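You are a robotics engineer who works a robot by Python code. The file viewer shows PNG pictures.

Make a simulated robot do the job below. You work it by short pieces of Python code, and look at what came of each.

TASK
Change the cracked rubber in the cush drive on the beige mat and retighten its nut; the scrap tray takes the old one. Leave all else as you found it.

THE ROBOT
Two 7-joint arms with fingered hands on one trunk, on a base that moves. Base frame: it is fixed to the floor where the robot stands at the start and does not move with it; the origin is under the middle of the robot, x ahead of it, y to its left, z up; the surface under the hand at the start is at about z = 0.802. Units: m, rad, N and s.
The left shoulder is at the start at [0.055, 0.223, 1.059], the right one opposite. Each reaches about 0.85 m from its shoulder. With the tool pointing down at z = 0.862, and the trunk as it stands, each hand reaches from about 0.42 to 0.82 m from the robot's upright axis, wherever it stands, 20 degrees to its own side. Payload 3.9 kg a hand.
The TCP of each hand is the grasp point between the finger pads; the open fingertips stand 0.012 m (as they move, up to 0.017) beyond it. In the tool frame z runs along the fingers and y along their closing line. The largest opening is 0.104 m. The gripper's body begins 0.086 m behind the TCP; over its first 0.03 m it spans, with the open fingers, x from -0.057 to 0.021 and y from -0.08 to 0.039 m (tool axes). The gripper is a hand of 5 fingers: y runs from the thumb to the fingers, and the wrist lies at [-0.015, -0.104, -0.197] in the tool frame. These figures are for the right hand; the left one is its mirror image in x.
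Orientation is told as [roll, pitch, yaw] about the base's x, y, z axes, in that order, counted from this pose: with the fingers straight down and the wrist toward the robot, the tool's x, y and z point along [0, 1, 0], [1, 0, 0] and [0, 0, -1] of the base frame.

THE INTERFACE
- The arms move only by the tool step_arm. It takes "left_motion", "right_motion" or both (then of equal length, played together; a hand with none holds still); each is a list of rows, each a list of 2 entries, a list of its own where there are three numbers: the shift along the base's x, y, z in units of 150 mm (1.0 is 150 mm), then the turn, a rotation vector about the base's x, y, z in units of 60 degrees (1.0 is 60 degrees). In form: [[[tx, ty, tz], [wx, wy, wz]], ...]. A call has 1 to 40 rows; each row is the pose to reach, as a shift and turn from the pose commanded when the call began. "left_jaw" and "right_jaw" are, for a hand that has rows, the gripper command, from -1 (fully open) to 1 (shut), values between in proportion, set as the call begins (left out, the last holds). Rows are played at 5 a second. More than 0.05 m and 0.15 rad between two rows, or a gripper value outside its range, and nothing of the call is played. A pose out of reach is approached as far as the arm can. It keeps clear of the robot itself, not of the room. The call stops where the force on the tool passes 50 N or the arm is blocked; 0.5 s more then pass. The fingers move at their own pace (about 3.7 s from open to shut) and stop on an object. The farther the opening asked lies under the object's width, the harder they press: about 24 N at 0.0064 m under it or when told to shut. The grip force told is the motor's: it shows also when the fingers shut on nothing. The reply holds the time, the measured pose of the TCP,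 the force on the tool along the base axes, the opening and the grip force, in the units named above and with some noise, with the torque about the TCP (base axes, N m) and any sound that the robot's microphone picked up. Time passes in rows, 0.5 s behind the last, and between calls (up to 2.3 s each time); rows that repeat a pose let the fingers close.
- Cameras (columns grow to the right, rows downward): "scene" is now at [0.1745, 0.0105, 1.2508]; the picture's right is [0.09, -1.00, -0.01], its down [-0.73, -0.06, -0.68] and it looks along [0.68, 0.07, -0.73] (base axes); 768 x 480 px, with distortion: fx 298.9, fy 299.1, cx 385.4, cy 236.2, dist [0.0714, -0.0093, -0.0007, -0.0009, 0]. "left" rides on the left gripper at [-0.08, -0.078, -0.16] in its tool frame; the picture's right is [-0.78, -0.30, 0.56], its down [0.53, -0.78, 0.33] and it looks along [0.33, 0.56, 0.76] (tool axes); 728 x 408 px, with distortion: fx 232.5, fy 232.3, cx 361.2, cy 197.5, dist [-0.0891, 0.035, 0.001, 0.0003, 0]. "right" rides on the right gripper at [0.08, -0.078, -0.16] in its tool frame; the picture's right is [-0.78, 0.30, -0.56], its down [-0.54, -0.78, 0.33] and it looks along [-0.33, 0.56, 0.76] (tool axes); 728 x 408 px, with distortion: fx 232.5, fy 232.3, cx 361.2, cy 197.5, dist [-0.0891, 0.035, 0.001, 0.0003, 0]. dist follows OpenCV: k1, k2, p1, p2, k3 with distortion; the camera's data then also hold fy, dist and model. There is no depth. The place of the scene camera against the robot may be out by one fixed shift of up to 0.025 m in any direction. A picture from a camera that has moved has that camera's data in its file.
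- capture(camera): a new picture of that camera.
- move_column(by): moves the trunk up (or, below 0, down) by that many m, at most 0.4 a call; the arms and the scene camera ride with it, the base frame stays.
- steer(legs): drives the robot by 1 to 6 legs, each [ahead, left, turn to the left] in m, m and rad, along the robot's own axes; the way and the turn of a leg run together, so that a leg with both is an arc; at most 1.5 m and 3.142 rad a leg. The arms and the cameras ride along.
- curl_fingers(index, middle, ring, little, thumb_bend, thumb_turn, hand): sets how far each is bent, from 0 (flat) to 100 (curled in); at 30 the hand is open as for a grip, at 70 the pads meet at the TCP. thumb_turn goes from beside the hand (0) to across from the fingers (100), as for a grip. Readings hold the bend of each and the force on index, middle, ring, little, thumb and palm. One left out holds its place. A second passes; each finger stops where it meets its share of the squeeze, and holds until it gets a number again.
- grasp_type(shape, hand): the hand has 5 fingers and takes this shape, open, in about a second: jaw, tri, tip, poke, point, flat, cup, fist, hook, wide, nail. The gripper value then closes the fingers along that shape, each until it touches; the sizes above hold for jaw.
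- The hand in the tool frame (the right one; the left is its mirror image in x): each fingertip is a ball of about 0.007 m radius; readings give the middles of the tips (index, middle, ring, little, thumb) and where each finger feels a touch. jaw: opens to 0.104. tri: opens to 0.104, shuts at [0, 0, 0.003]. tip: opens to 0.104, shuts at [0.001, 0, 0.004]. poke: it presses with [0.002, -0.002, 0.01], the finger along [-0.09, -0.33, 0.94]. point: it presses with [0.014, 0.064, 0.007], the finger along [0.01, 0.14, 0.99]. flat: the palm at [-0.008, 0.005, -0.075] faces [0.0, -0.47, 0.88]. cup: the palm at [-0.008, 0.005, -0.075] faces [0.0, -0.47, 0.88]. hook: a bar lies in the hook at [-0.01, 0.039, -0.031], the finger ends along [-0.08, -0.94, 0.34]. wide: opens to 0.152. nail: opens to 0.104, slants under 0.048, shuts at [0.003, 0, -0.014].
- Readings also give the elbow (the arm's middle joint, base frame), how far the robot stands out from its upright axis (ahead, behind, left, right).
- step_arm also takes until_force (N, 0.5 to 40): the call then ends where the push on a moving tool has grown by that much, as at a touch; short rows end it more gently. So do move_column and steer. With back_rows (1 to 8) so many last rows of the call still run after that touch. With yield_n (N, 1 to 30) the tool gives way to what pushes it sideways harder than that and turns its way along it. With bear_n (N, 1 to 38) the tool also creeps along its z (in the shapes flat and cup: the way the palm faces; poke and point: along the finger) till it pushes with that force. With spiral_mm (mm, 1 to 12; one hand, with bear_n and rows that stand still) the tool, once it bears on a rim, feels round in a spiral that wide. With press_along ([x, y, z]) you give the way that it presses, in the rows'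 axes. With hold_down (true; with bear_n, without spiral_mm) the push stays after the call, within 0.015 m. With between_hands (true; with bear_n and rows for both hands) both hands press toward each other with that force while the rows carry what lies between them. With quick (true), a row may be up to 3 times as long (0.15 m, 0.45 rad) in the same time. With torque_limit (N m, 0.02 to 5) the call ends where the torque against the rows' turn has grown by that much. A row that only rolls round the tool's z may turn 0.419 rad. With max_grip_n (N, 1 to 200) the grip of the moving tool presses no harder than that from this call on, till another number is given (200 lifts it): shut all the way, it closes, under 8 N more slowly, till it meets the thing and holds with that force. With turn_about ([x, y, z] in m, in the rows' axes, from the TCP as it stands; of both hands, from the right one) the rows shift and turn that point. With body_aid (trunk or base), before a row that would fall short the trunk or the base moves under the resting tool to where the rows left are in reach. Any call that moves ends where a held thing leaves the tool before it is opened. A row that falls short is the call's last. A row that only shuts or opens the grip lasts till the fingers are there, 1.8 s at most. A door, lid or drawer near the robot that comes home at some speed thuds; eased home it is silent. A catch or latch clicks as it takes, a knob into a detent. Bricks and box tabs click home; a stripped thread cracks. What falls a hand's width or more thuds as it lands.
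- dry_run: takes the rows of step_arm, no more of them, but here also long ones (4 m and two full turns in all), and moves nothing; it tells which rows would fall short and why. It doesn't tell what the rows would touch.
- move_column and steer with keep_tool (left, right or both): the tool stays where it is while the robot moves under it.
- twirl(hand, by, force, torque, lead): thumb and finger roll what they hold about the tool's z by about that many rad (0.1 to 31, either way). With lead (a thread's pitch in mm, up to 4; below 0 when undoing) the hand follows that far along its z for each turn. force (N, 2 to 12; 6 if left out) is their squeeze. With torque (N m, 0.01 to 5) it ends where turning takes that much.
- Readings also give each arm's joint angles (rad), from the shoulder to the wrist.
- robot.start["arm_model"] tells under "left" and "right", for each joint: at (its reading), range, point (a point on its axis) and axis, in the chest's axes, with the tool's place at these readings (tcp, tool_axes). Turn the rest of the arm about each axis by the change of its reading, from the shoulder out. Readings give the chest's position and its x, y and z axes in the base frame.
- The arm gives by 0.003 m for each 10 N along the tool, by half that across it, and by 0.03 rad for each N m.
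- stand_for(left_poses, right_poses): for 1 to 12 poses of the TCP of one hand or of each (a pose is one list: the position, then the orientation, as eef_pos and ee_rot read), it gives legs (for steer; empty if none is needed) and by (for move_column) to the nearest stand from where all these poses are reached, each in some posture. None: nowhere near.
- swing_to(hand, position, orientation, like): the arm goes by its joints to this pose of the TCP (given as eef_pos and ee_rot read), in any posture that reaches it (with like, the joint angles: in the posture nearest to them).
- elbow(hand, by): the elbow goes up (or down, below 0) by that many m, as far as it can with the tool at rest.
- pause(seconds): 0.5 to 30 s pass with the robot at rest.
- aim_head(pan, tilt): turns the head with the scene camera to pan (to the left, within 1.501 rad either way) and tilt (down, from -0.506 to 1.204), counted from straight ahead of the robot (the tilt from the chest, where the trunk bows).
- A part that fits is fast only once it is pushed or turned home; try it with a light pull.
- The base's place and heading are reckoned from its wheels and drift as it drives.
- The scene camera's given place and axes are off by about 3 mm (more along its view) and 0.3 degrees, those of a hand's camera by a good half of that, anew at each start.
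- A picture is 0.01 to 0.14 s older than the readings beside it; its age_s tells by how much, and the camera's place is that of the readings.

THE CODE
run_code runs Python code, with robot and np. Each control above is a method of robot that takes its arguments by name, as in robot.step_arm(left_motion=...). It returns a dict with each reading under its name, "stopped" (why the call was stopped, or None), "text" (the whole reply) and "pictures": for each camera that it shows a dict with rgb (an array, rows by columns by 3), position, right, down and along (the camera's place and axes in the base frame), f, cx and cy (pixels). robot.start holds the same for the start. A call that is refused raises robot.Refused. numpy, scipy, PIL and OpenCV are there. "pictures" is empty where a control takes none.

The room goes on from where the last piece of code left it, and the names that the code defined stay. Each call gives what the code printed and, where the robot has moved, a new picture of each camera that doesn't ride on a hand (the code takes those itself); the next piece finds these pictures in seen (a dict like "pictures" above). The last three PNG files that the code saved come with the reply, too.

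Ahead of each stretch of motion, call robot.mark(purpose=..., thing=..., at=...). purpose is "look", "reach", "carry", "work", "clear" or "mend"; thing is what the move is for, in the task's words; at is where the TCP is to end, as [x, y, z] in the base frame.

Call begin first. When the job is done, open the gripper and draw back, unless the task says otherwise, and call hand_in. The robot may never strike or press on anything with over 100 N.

Request:
begin()

```text
The code runs in /workdir/runs/start0.
time_s: 0.0
left_eef_pos: [0.4432, 0.2727, 1.044]
left_ee_rot: [0.0, 0.001, 0.0]
left_force: [-0.6, 0.1, -0.5]
left_moment: [0.04, -0.05, -0.03]
left_width: 0.1038
left_gripper_force: 0.0
left_shape: jaw
left_bend: [30.0, 30.0, 30.0, 30.0, 30.0, 97.0]
left_finger forces: [0.0, 0.0, 0.1, 0.1, 0.0, 0.0]
left_fingertips: [[-0.0069, 0.0584, 0.0031], [0.0107, 0.0581, 0.0044], [0.0281, 0.0599, -0.0006], [0.0429, 0.0567, -0.0185], [-0.0001, -0.0581, 0.0021]]
left_joint angles: [1.48, 0.941, -0.534, 2.121, 1.258, -2.011, 0.848]
left_elbow: [0.2544, 0.4787, 1.0242]
right_eef_pos: [0.5423, -0.1675, 1.127]
right_ee_rot: [0.0, 0.0, 0.001]
right_force: [-0.5, 0.1, -0.1]
right_moment: [-0.01, -0.03, -0.01]
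right_width: 0.1038
right_gripper_force: 0.1
right_shape: jaw
right_bend: [30.0, 30.0, 30.0, 30.0, 30.0, 97.0]
right_finger forces: [0.0, 0.0, 0.0, 0.1, 0.0, 0.0]
right_fingertips: [[0.0063, 0.0582, 0.003], [-0.0108, 0.0587, 0.0043], [-0.0277, 0.0591, -0.0006], [-0.0428, 0.0568, -0.0192], [0.0, -0.0588, 0.0019]]
right_joint angles: [1.962, 0.588, -1.011, 1.604, -1.918, 1.885, -2.278]
right_elbow: [0.3247, -0.3938, 1.1357]
trunk travel left (down, up): [-0.182, 0.209]
robot x, y, heading: [0.0013, 0.001, 0.005]
stands out: [0.618, 0.421, 0.563, 0.469]
chest position: [0.0176, -0.0008, 1.0647]
chest axes: [[0.9874, -0.0001, -0.1581], [0.0, 1.0, -0.0006], [0.1581, 0.0006, 0.9874]]
head pan, tilt: [0.093, 0.661]
at 0 s; pictures: scene
```

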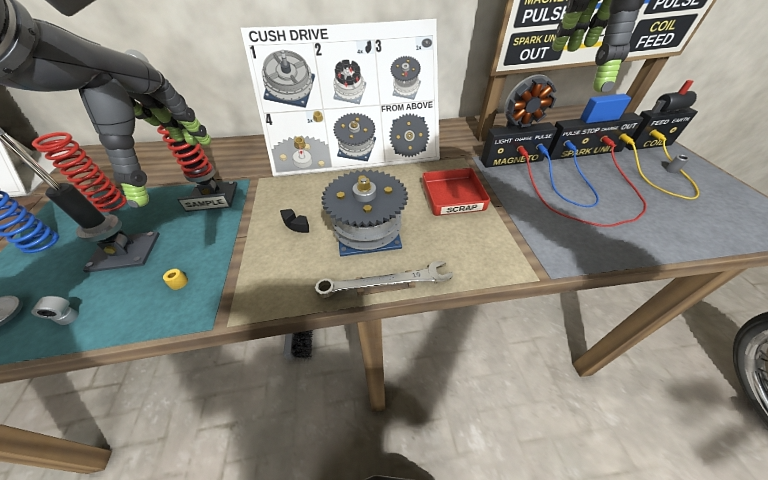

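```python
from PIL import Image
import cv2, json
print(robot.start.keys())
p=robot.start['pictures']['scene']
print({k:v for k,v in p.items() if k!='rgb'})
def crop(p,x0,y0,x1,y1,s,name):
    im=p['rgb'] if isinstance(p,dict) else p
    c=cv2.resize(im[y0:y1,x0:x1],None,fx=s,fy=s,interpolation=cv2.INTER_CUBIC)
    Image.fromarray(c).save(name)
crop(p,230,10,450,180,5,'a.png')
crop(p,260,150,500,310,5,'b.png')
print(robot.start['arm_model'])
```

```text
dict_keys(['stopped', 'text', 'time_s', 'left_eef_pos', 'left_ee_rot', 'left_force', 'left_moment', 'left_width', 'left_gripper_force', 'left_shape', 'left_bend', 'left_finger forces', 'left_fingertips', 'left_joint angles', 'left_elbow', 'right_eef_pos', 'right_ee_rot', 'right_force', 'right_moment', 'right_width', 'right_gripper_force', 'right_shape', 'right_bend', 'right_finger forces', 'right_fingertips', 'right_joint angles', 'right_elbow', 'trunk travel left (down, up)', 'robot x, y, heading', 'stands out', 'chest position', 'chest axes', 'head pan, tilt', 'pictures', 'arm_model'])
{'position': array([0.1745, 0.0105, 1.2508]), 'right': array([ 0.0908, -0.9958, -0.014 ]), 'down': array([-0.7293, -0.0569, -0.6818]), 'along': array([ 0.6781,  0.0721, -0.7314]), 'f': 298.9, 'cx': 385.4, 'cy': 236.2, 'fy': 299.1, 'dist': array([ 0.0714, -0.0093, -0.0007, -0.0009,  0.    ]), 'model': 'radial', 'age_s': 0.09}
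{'left': {'at': [1.48056, 0.94073, -0.53425, 2.12075, 1.25908, -2.01132, 0.84771], 'range': [[-1.15192, 2.96706], [-0.40143, 2.56563], [-2.56563, 2.56563], [0.03491, 2.51327], [-2.86234, 2.86234], [-2.00713, 2.00713], [-3.00197, 3.00197]], 'point': [[0.0378, 0.1529, 0.0005], [0.0378, 0.2224, 0.0005], [0.0955, 0.3019, -0.0045], [0.2398, 0.4811, 0.0001], [0.2653, 0.4261, 0.0781], [0.2874, 0.2866, 0.2275], [0.327, 0.2867, 0.1894]], 'axis': [[0.0001, -1.0, -0.0006], [0.0882, -0.0006, 0.9961], [-0.5869, -0.808, 0.0515], [0.6478, -0.5068, -0.5688], [-0.1074, 0.6784, -0.7268], [-0.5192, -0.6617, -0.541], [-0.7211, -0.0006, 0.6928]], 'slides': [False, False, False, False, False, False, False], 'tcp': [0.4218, 0.2718, 0.0494], 'tool_axes': [[-0.0004, 1.0, 0.0005], [0.9873, 0.0003, 0.159], [0.159, 0.0006, -0.9873]]}, 'right': {'at': [1.96245, 0.58783, -1.01072, 1.60431, -1.91742, 1.88565, -2.27713], 'range': [[-1.15192, 2.96706], [-0.40143, 2.56563], [-2.56563, 2.56563], [0.03491, 2.51327], [-2.86234, 2.86234], [-2.00713, 2.00713], [-3.00197, 3.00197]], 'point': [[0.0379, -0.1541, 0.0003], [0.0379, -0.2237, 0.0003], [0.1134, -0.2782, 0.0316], [0.2943, -0.3912, 0.1181], [0.3296, -0.3319, 0.1888], [0.3715, -0.1832, 0.3245], [0.4112, -0.1832, 0.2864]], 'axis': [[0.0001, -1.0, -0.0006], [0.3835, 0.0006, -0.9236], [0.7686, -0.5546, 0.3188], [-0.5969, -0.4425, 0.6693], [0.2042, 0.7229, 0.66], [-0.5271, 0.6494, -0.5482], [0.7211, 0.0005, -0.6928]], 'slides': [False, False, False, False, False, False, False], 'tcp': [0.506, -0.1681, 0.1464], 'tool_axes': [[-0.0001, 1.0, 0.0006], [0.9873, 0.0, 0.159], [0.159, 0.0006, -0.9873]]}}
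at 0 s; pictures: a.png, b.png
```

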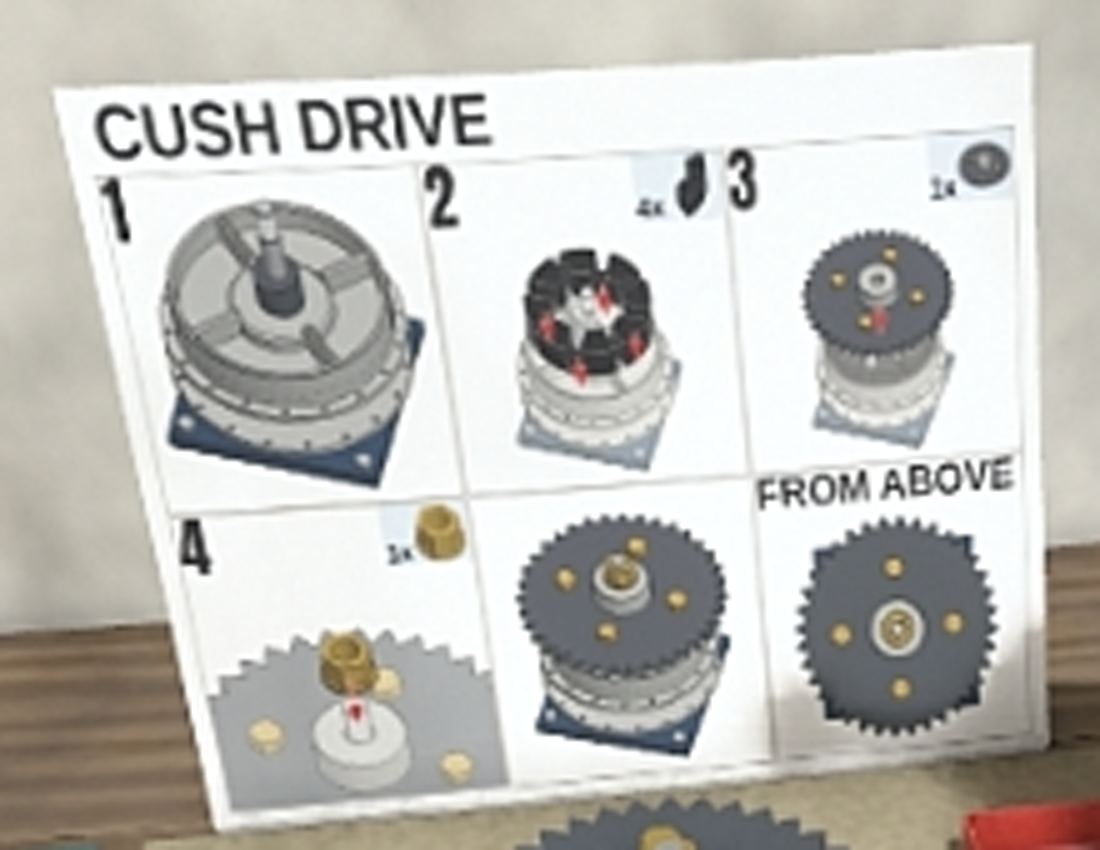

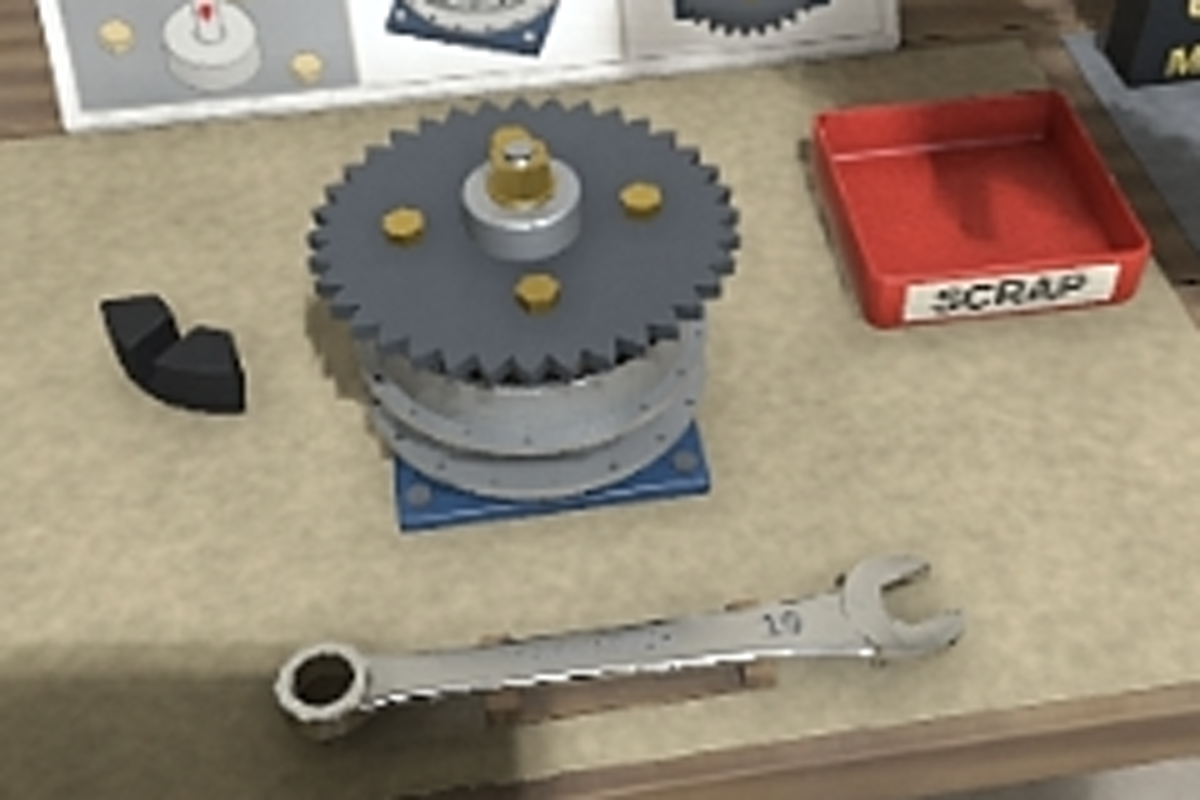

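```python
from scipy.spatial.transform import Rotation as Rot
np.set_printoptions(precision=4,suppress=True,linewidth=160)
def Kof(p): return np.array([[p['f'],0,p['cx']],[0,p.get('fy',p['f']),p['cy']],[0,0,1.]])
def Rof(p):
    M=np.array([p['right'],p['down'],p['along']]).T
    u,_,vt=np.linalg.svd(M); return u@vt
def ray(p,u,v):
    n=cv2.undistortPointsIter(np.array([[[u,v]]],float),Kof(p),np.array(p['dist'],float),None,None,(3,100,1e-10))[0,0]
    d=Rof(p)@np.array([n[0],n[1],1.]); return np.array(p['position']),d/np.linalg.norm(d)
def onz(p,u,v,z):
    o,d=ray(p,u,v); return o+d*(z-o[2])/d[2]
def proj(p,P):
    P=np.atleast_2d(np.array(P,float)); c=(P-np.array(p['position']))@Rof(p)
    uv,_=cv2.projectPoints(c,np.zeros(3),np.zeros(3),Kof(p),np.array(p['dist'],float)); return uv[:,0,:]
def tri(obs):
    A=np.zeros((3,3));b=np.zeros(3);rs=[]
    for p,u,v in obs:
        o,d=ray(p,u,v);M=np.eye(3)-np.outer(d,d);A+=M;b+=M@o;rs.append((o,M))
    X=np.linalg.solve(A,b);return X,[round(float(np.linalg.norm(M@(X-o))),4) for o,M in rs]
def cap(c):
    r=robot.capture(camera=c); return r['pictures'][c]
def save(p,name,s=1.5):
    im=p['rgb']; Image.fromarray(cv2.resize(im,None,fx=s,fy=s,interpolation=cv2.INTER_CUBIC)).save(name)
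S0=cap('scene');L0=cap('left');R0=cap('right')
save(L0,'a.png',2);save(R0,'b.png',2)
for q in (L0,R0): print({k:v for k,v in q.items() if k!='rgb'})
```

```text
{'position': array([0.3654, 0.1936, 1.2044]), 'right': array([-0.2956, -0.7767, -0.5562]), 'down': array([-0.7769,  0.5343, -0.3332]), 'along': array([ 0.556 ,  0.3336, -0.7613]), 'f': 232.5, 'cx': 361.2, 'cy': 197.5, 'fy': 232.3, 'dist': array([-0.0891,  0.035 ,  0.001 ,  0.0003,  0.    ]), 'model': 'radial', 'age_s': 0.093}
{'position': array([ 0.4662, -0.0872,  1.2871]), 'right': array([ 0.2961, -0.7761,  0.5567]), 'down': array([-0.7775, -0.5344, -0.3315]), 'along': array([ 0.5548, -0.3346, -0.7617]), 'f': 232.5, 'cx': 361.2, 'cy': 197.5, 'fy': 232.3, 'dist': array([-0.0891,  0.035 ,  0.001 ,  0.0003,  0.    ]), 'model': 'radial', 'age_s': 0.079}
at 0 s; pictures: a.png, b.png
```

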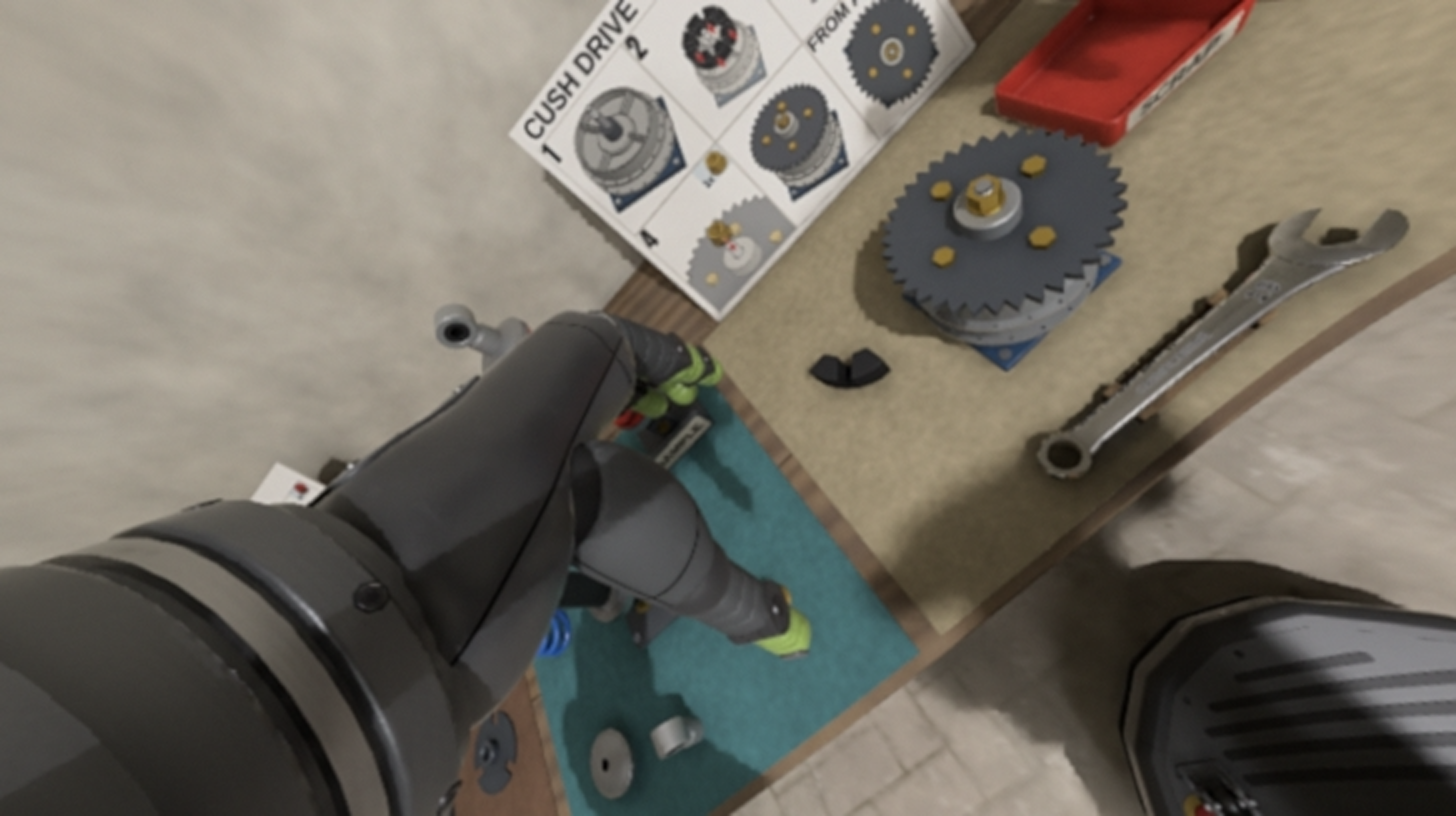

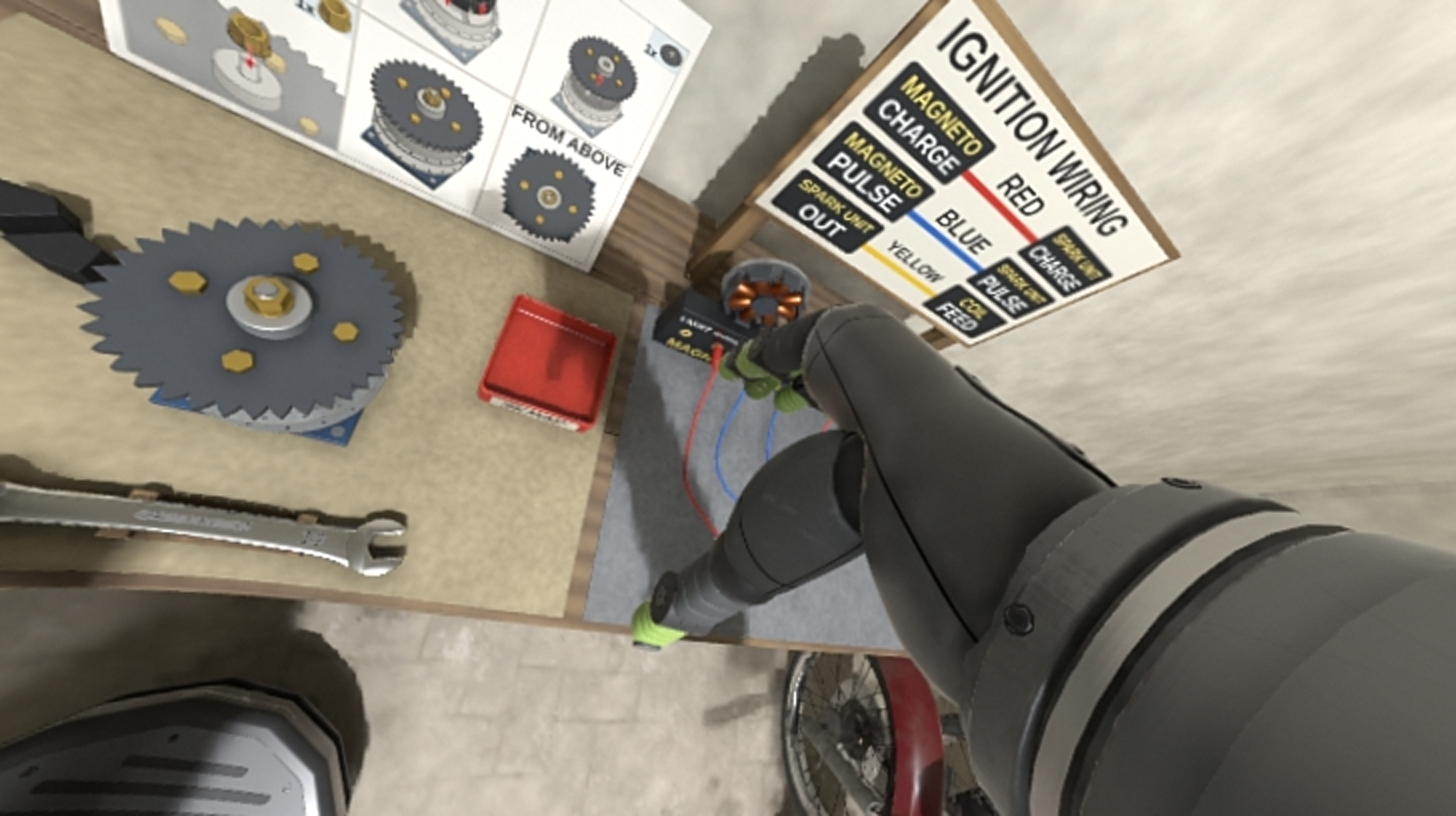

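```python
def capn(c,n=5):
    ps=[cap(c) for _ in range(n)]
    p=dict(ps[-1]); p['rgb']=np.mean([q['rgb'].astype(float) for q in ps],0).round().astype(np.uint8)
    for k in ('position','right','down','along'): p[k]=np.mean([q[k] for q in ps],0)
    return p
def gcrop(p,x0,y0,x1,y1,s,name=None,pts=None,step=10,gain=1.0,gamma=1.0):
    im=p['rgb'] if isinstance(p,dict) else p
    x0=max(0,int(x0));y0=max(0,int(y0));x1=int(x1);y1=int(y1)
    c=cv2.resize(im[y0:y1,x0:x1],None,fx=s,fy=s,interpolation=cv2.INTER_CUBIC)
    c=(np.clip((c/255.)**gamma*gain,0,1)*255).astype(np.uint8).copy()
    for x in range(-(-x0//step)*step,x1,step):
        X=int((x-x0+.5)*s); cv2.line(c,(X,0),(X,8),(255,255,0),1); cv2.putText(c,str(x),(X-12,20),0,.4,(255,255,0),1)
    for y in range(-(-y0//step)*step,y1,step):
        Y=int((y-y0+.5)*s); cv2.line(c,(0,Y),(8,Y),(255,255,0),1); cv2.putText(c,str(y),(10,Y+4),0,.4,(255,255,0),1)
    if pts is not None:
        for u,v in pts: cv2.circle(c,(int((u-x0+.5)*s),int((v-y0+.5)*s)),2,(255,0,255),-1)
    if name: Image.fromarray(c).save(name)
    return c
S0=capn('scene');L0=capn('left');R0=capn('right')
gcrop(S0,315,160,415,260,10,'a.png');gcrop(L0,435,55,570,190,8,'b.png');gcrop(R0,35,100,215,230,7,'c.png')
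```

```text
at 0 s; pictures: a.png, b.png, c.png
```

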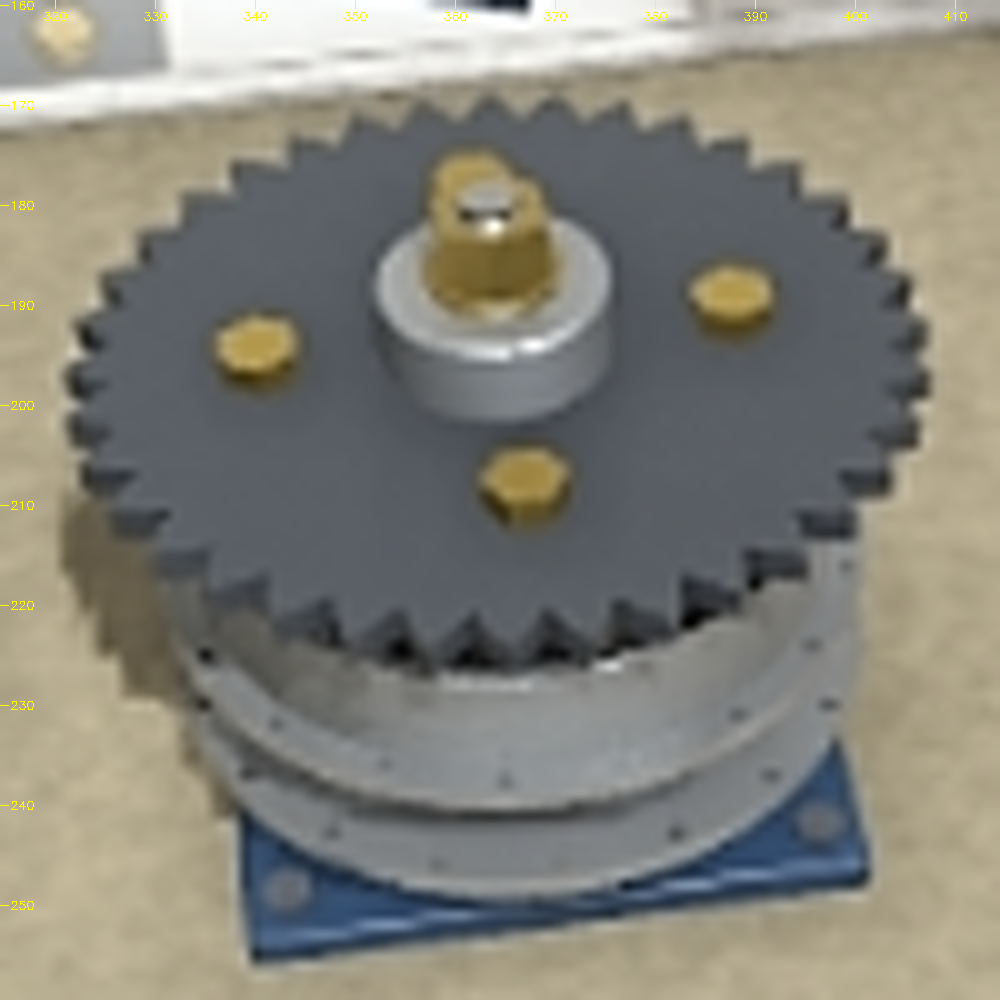

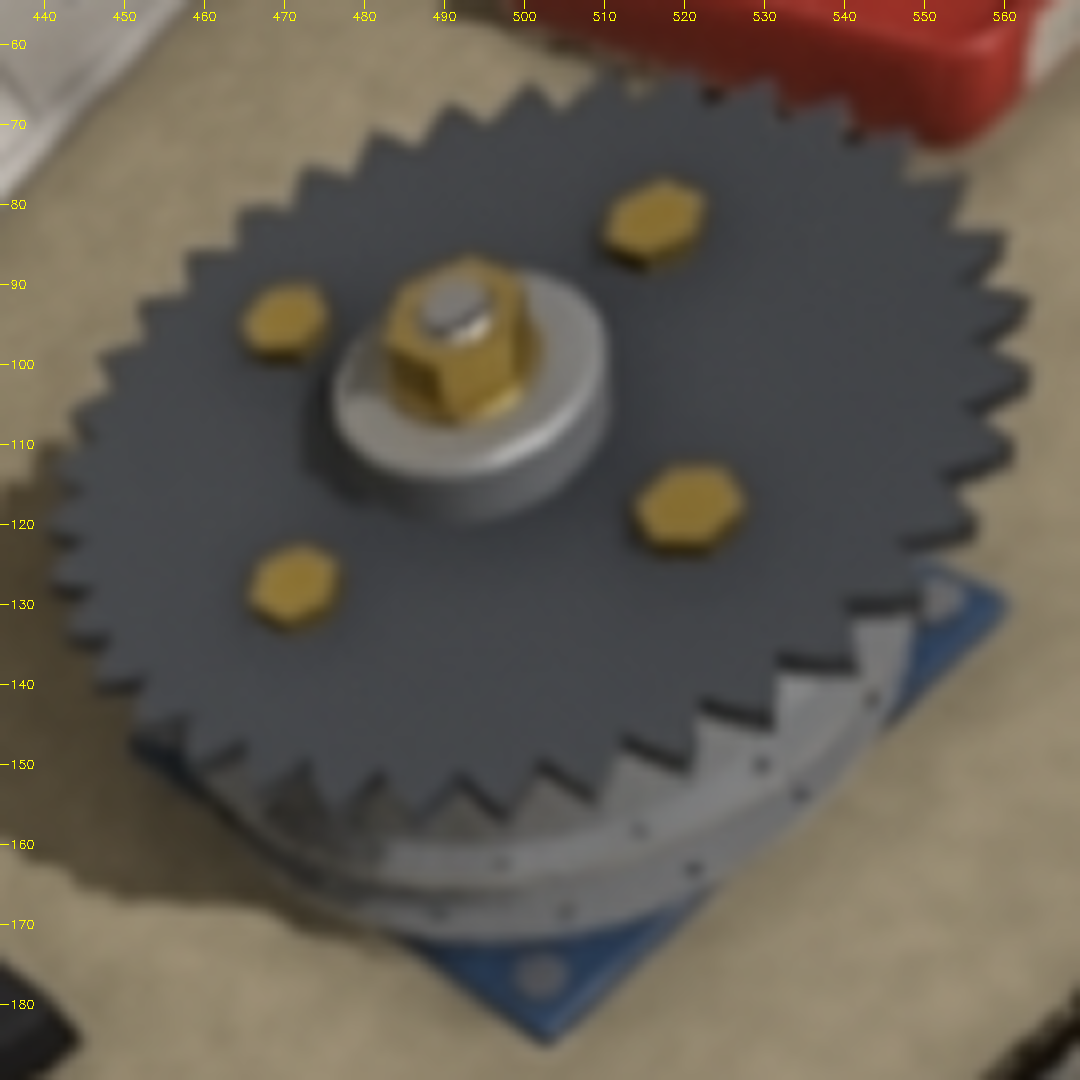

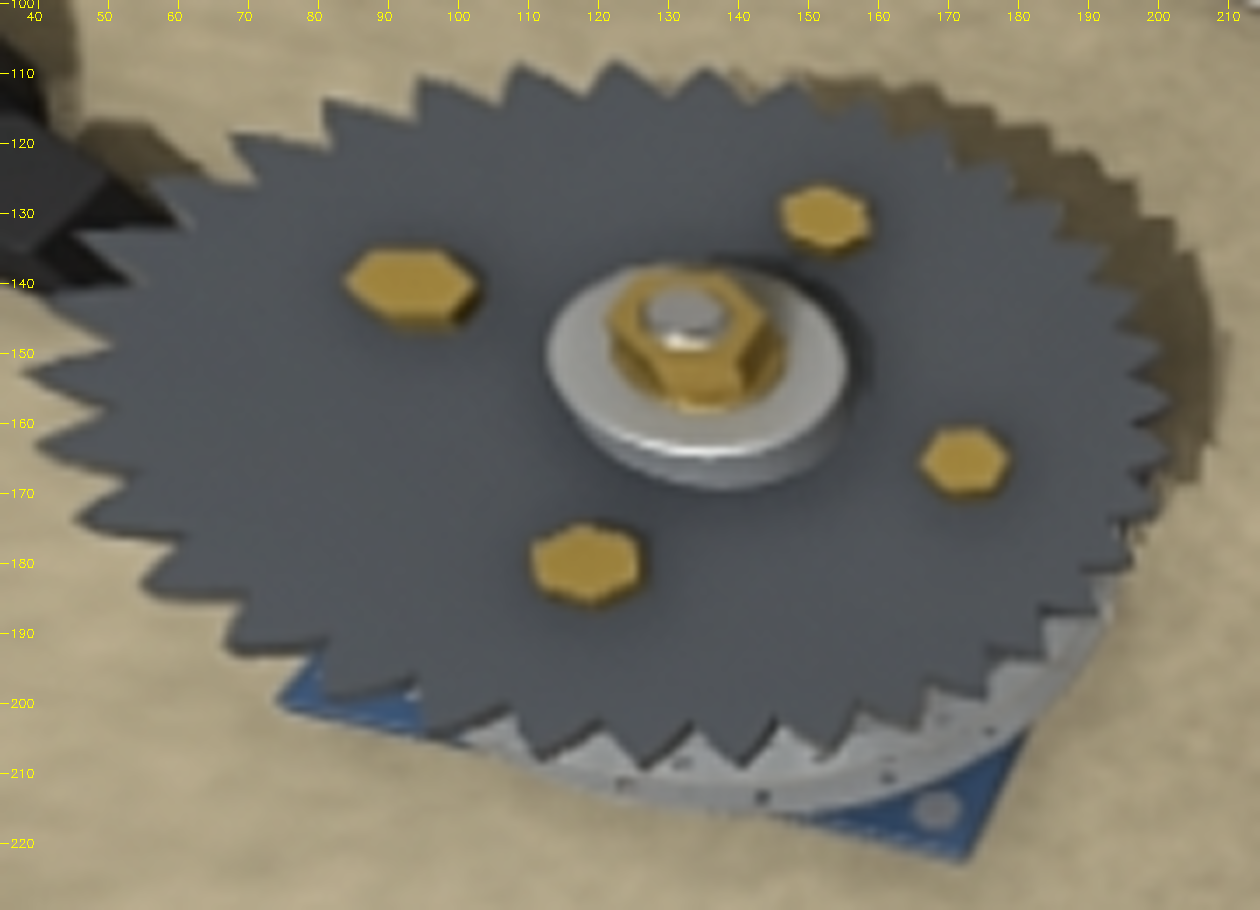

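```python
def px(x0,y0,s,X,Y): return (x0+X/s-.5,y0+Y/s-.5)
s=lambda X,Y:px(315,160,10,X,Y); l=lambda X,Y:px(435,55,8,X,Y); r=lambda X,Y:px(35,100,7,X,Y)
feat={'stud':(s(488,197),l(455,304),r(685,311)),
'bl':(s(257,345),l(295,584),r(411,283)),
'br':(s(733,291),l(655,219),r(964,460)),
'bn':(s(525,477),l(690,505),r(586,562)),
'bf':(s(471,175),l(286,319),r(825,217)),
'basebolt_r':(s(820,822),l(938,598),r(937,809))}
for k,(a,b,c) in feat.items():
    X,e=tri([(L0,*b),(R0,*c)]);print(k,X,e,proj(S0,X)-a, tri([(S0,*a),(L0,*b),(R0,*c)]))
gcrop(S0,305,250,465,310,8,'a.png');gcrop(L0,505,90,715,250,6,'b.png');gcrop(R0,0,220,215,300,6,'c.png')
```

```text
stud [0.5888 0.0841 0.9296] [0.0012, 0.0012] [[4.1472 6.7476]] (array([0.5865, 0.0861, 0.9383]), [0.0071, 0.0048, 0.0049])
bl [0.5783 0.1259 0.9031] [0.001, 0.001] [[4.2029 6.3885]] (array([0.5761, 0.1272, 0.9123]), [0.007, 0.0044, 0.0051])
br [0.599  0.0431 0.9043] [0.0013, 0.0013] [[3.6275 6.1426]] (array([0.5967, 0.0455, 0.9132]), [0.0066, 0.0048, 0.0046])
bn [0.5472 0.0738 0.9036] [0.0014, 0.0014] [[4.1737 6.3139]] (array([0.5458, 0.076 , 0.9124]), [0.0065, 0.0046, 0.0049])
bf [0.63   0.0949 0.9038] [0.0009, 0.0009] [[3.8301 6.2021]] (array([0.627 , 0.0967, 0.913 ]), [0.0072, 0.0046, 0.005])
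basebolt_r [0.5518 0.0229 0.8166] [0.0016, 0.0016] [[3.4749 5.0124]] (array([0.5505, 0.0257, 0.8261]), [0.0056, 0.0044, 0.0044])
at 0 s; pictures: a.png, b.png, c.png
```

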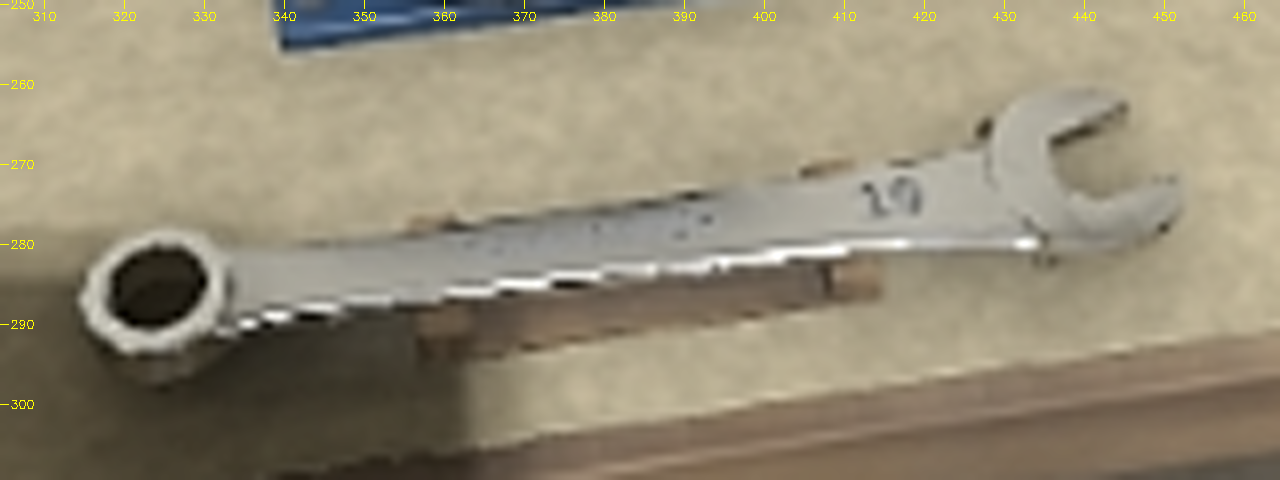

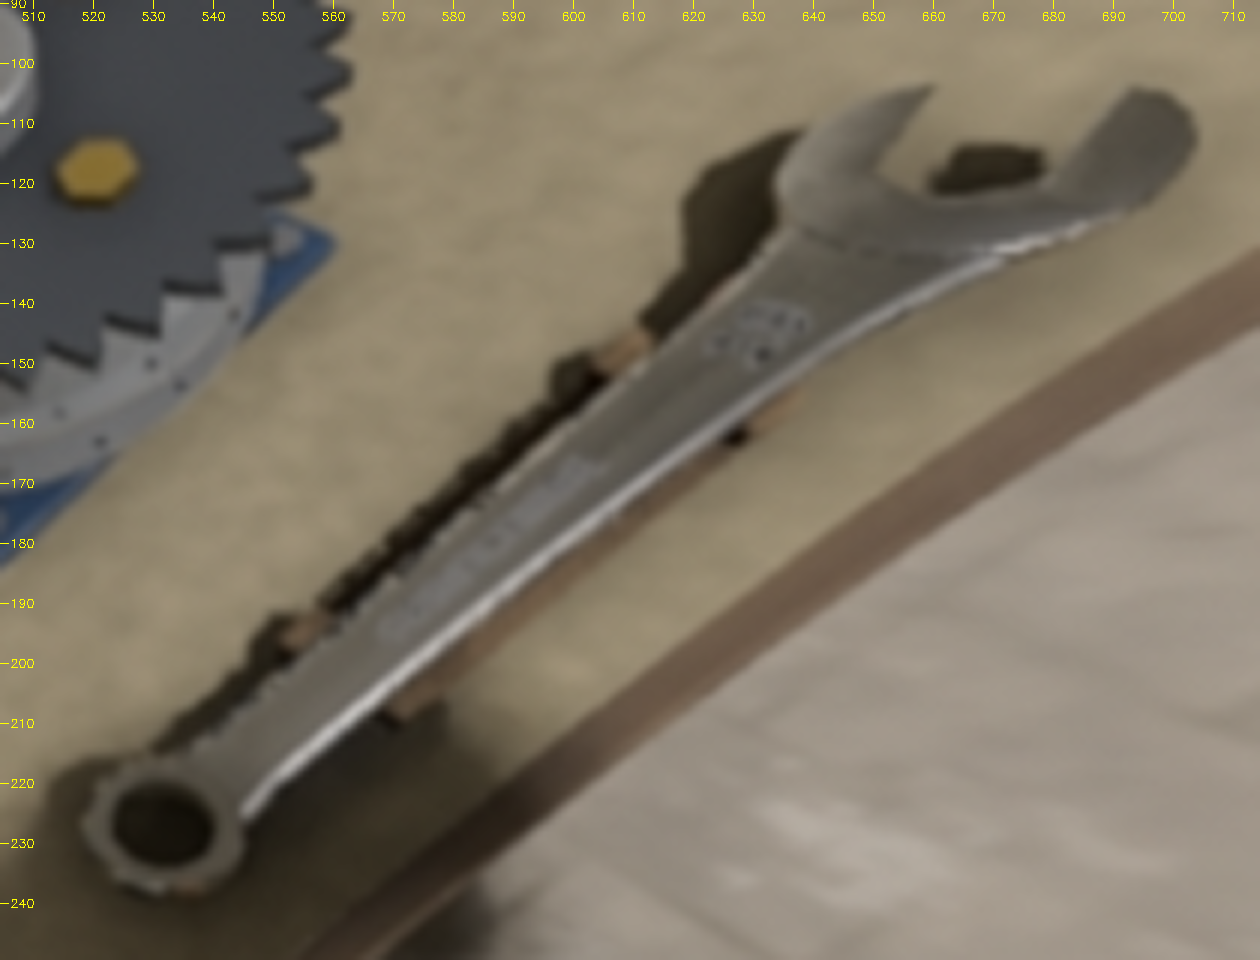

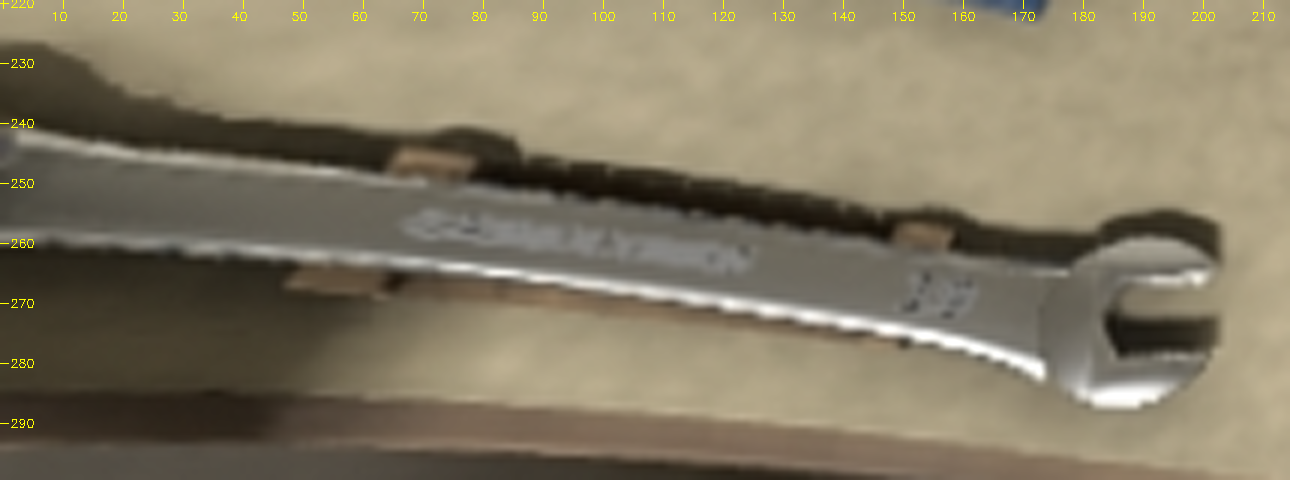

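```python
def mont(items,name,cols=3):
    h=max(i.shape[0] for i in items);w=max(i.shape[1] for i in items)
    rows=-(-len(items)//cols);M=np.zeros((rows*h,cols*w,3),np.uint8)
    for k,i in enumerate(items): M[(k//cols)*h:(k//cols)*h+i.shape[0],(k%cols)*w:(k%cols)*w+i.shape[1]]=i
    Image.fromarray(M).save(name)
gcrop(S0,370,95,510,225,8,'a.png');gcrop(L0,410,0,640,90,6,'b.png');gcrop(R0,225,55,335,225,6,'c.png')
```

```text
at 0 s; pictures: a.png, b.png, c.png
```

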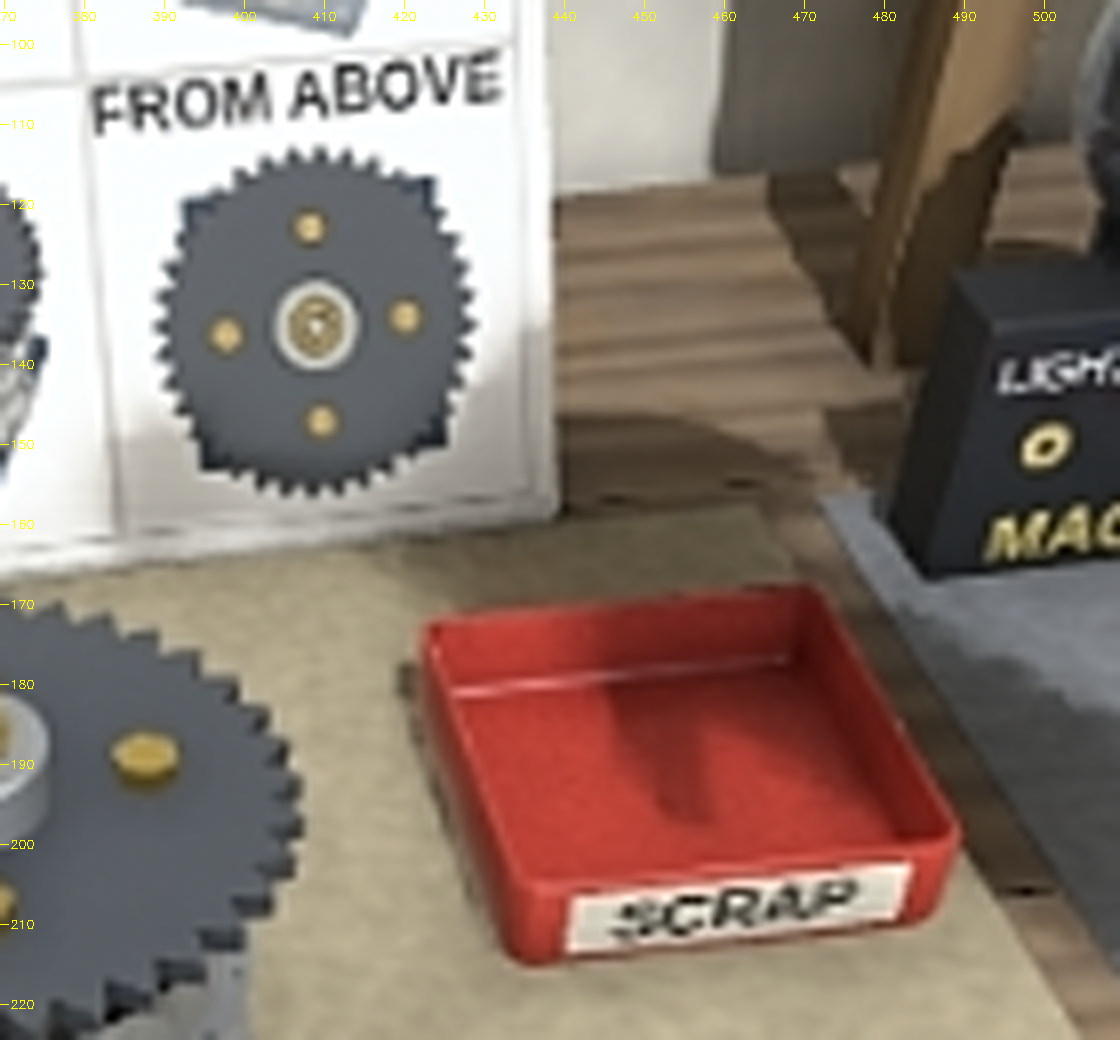

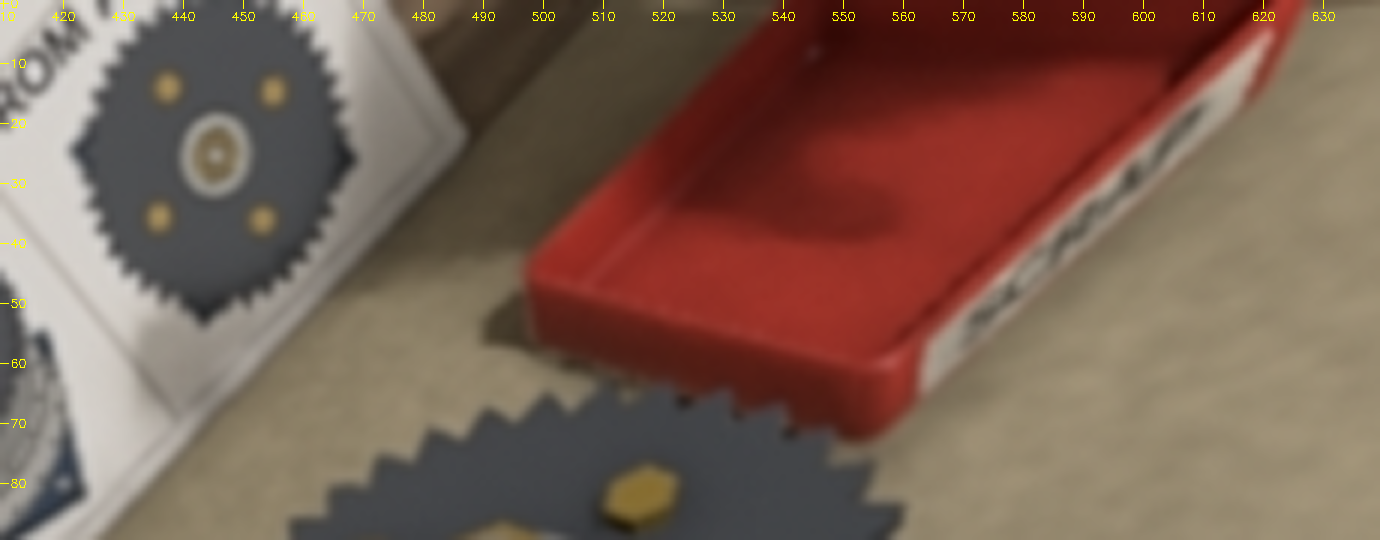

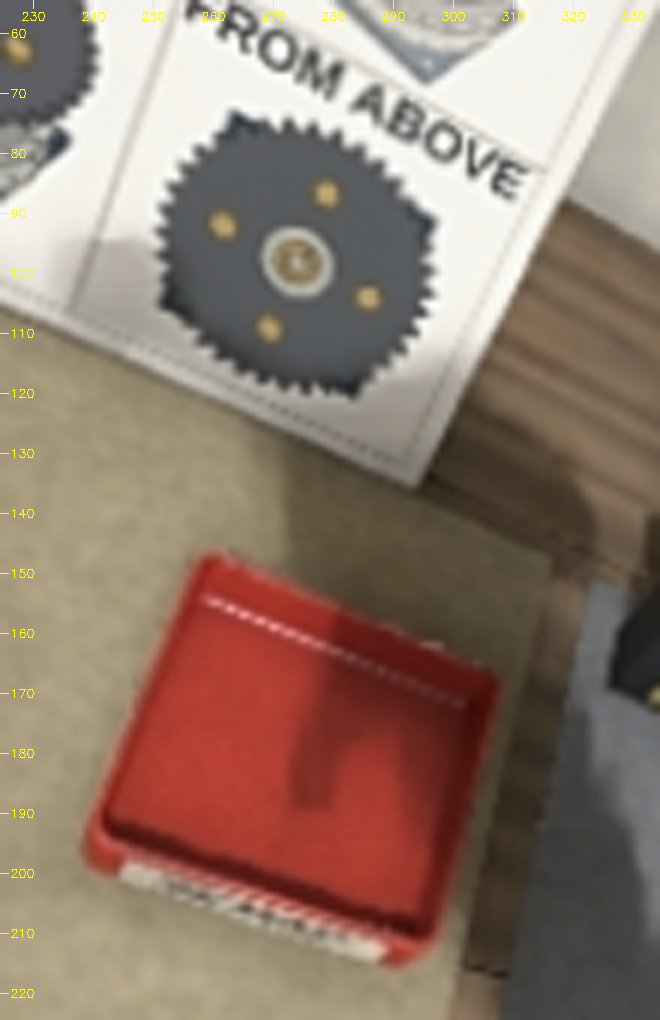

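```python
s=lambda X,Y:px(370,95,8,X,Y); l=lambda X,Y:px(410,0,6,X,Y); r=lambda X,Y:px(225,55,6,X,Y)
feat.update({'fa_c':(s(317,326),l(216,155),r(297,262)),'fa_t':(s(310,227),l(168,88),r(327,194)),'fa_b':(s(322,421),l(262,220),r(270,328)),
'lab_tl':(s(568,897),l(921,347),r(122,863)),'lab_tr':(s(912,862),l(1273,27),r(387,945)),'magneto':(s(1046,445),None,(342.3,166.3))})
s=lambda X,Y:px(305,250,8,X,Y); l=lambda X,Y:px(505,90,6,X,Y); r=lambda X,Y:px(0,220,6,X,Y)
feat.update({'n19':(s(890,198),l(760,332),r(940,295)),'ring':(s(157,286),l(163,823),None)})
feat['basebolt_l']=(px(315,160,10,288,889),px(435,55,8,541,974),None)
W=lambda p,u,v:gcrop(p,u-20,v-20,u+20,v+20,9)
mont([W(S0,228,326),W(L0,470,316),W(S0,538,281),W(R0,281,307),W(S0,273,176),W(L0,360,159)],'a.png')
mont([gcrop(S0,270,200,320,240,12,gamma=.6),gcrop(L0,400,165,450,205,12,gamma=.6),gcrop(R0,0,80,75,150,7,gamma=.6)],'b.png',2)
```

```text
at 0 s; pictures: a.png, b.png
```

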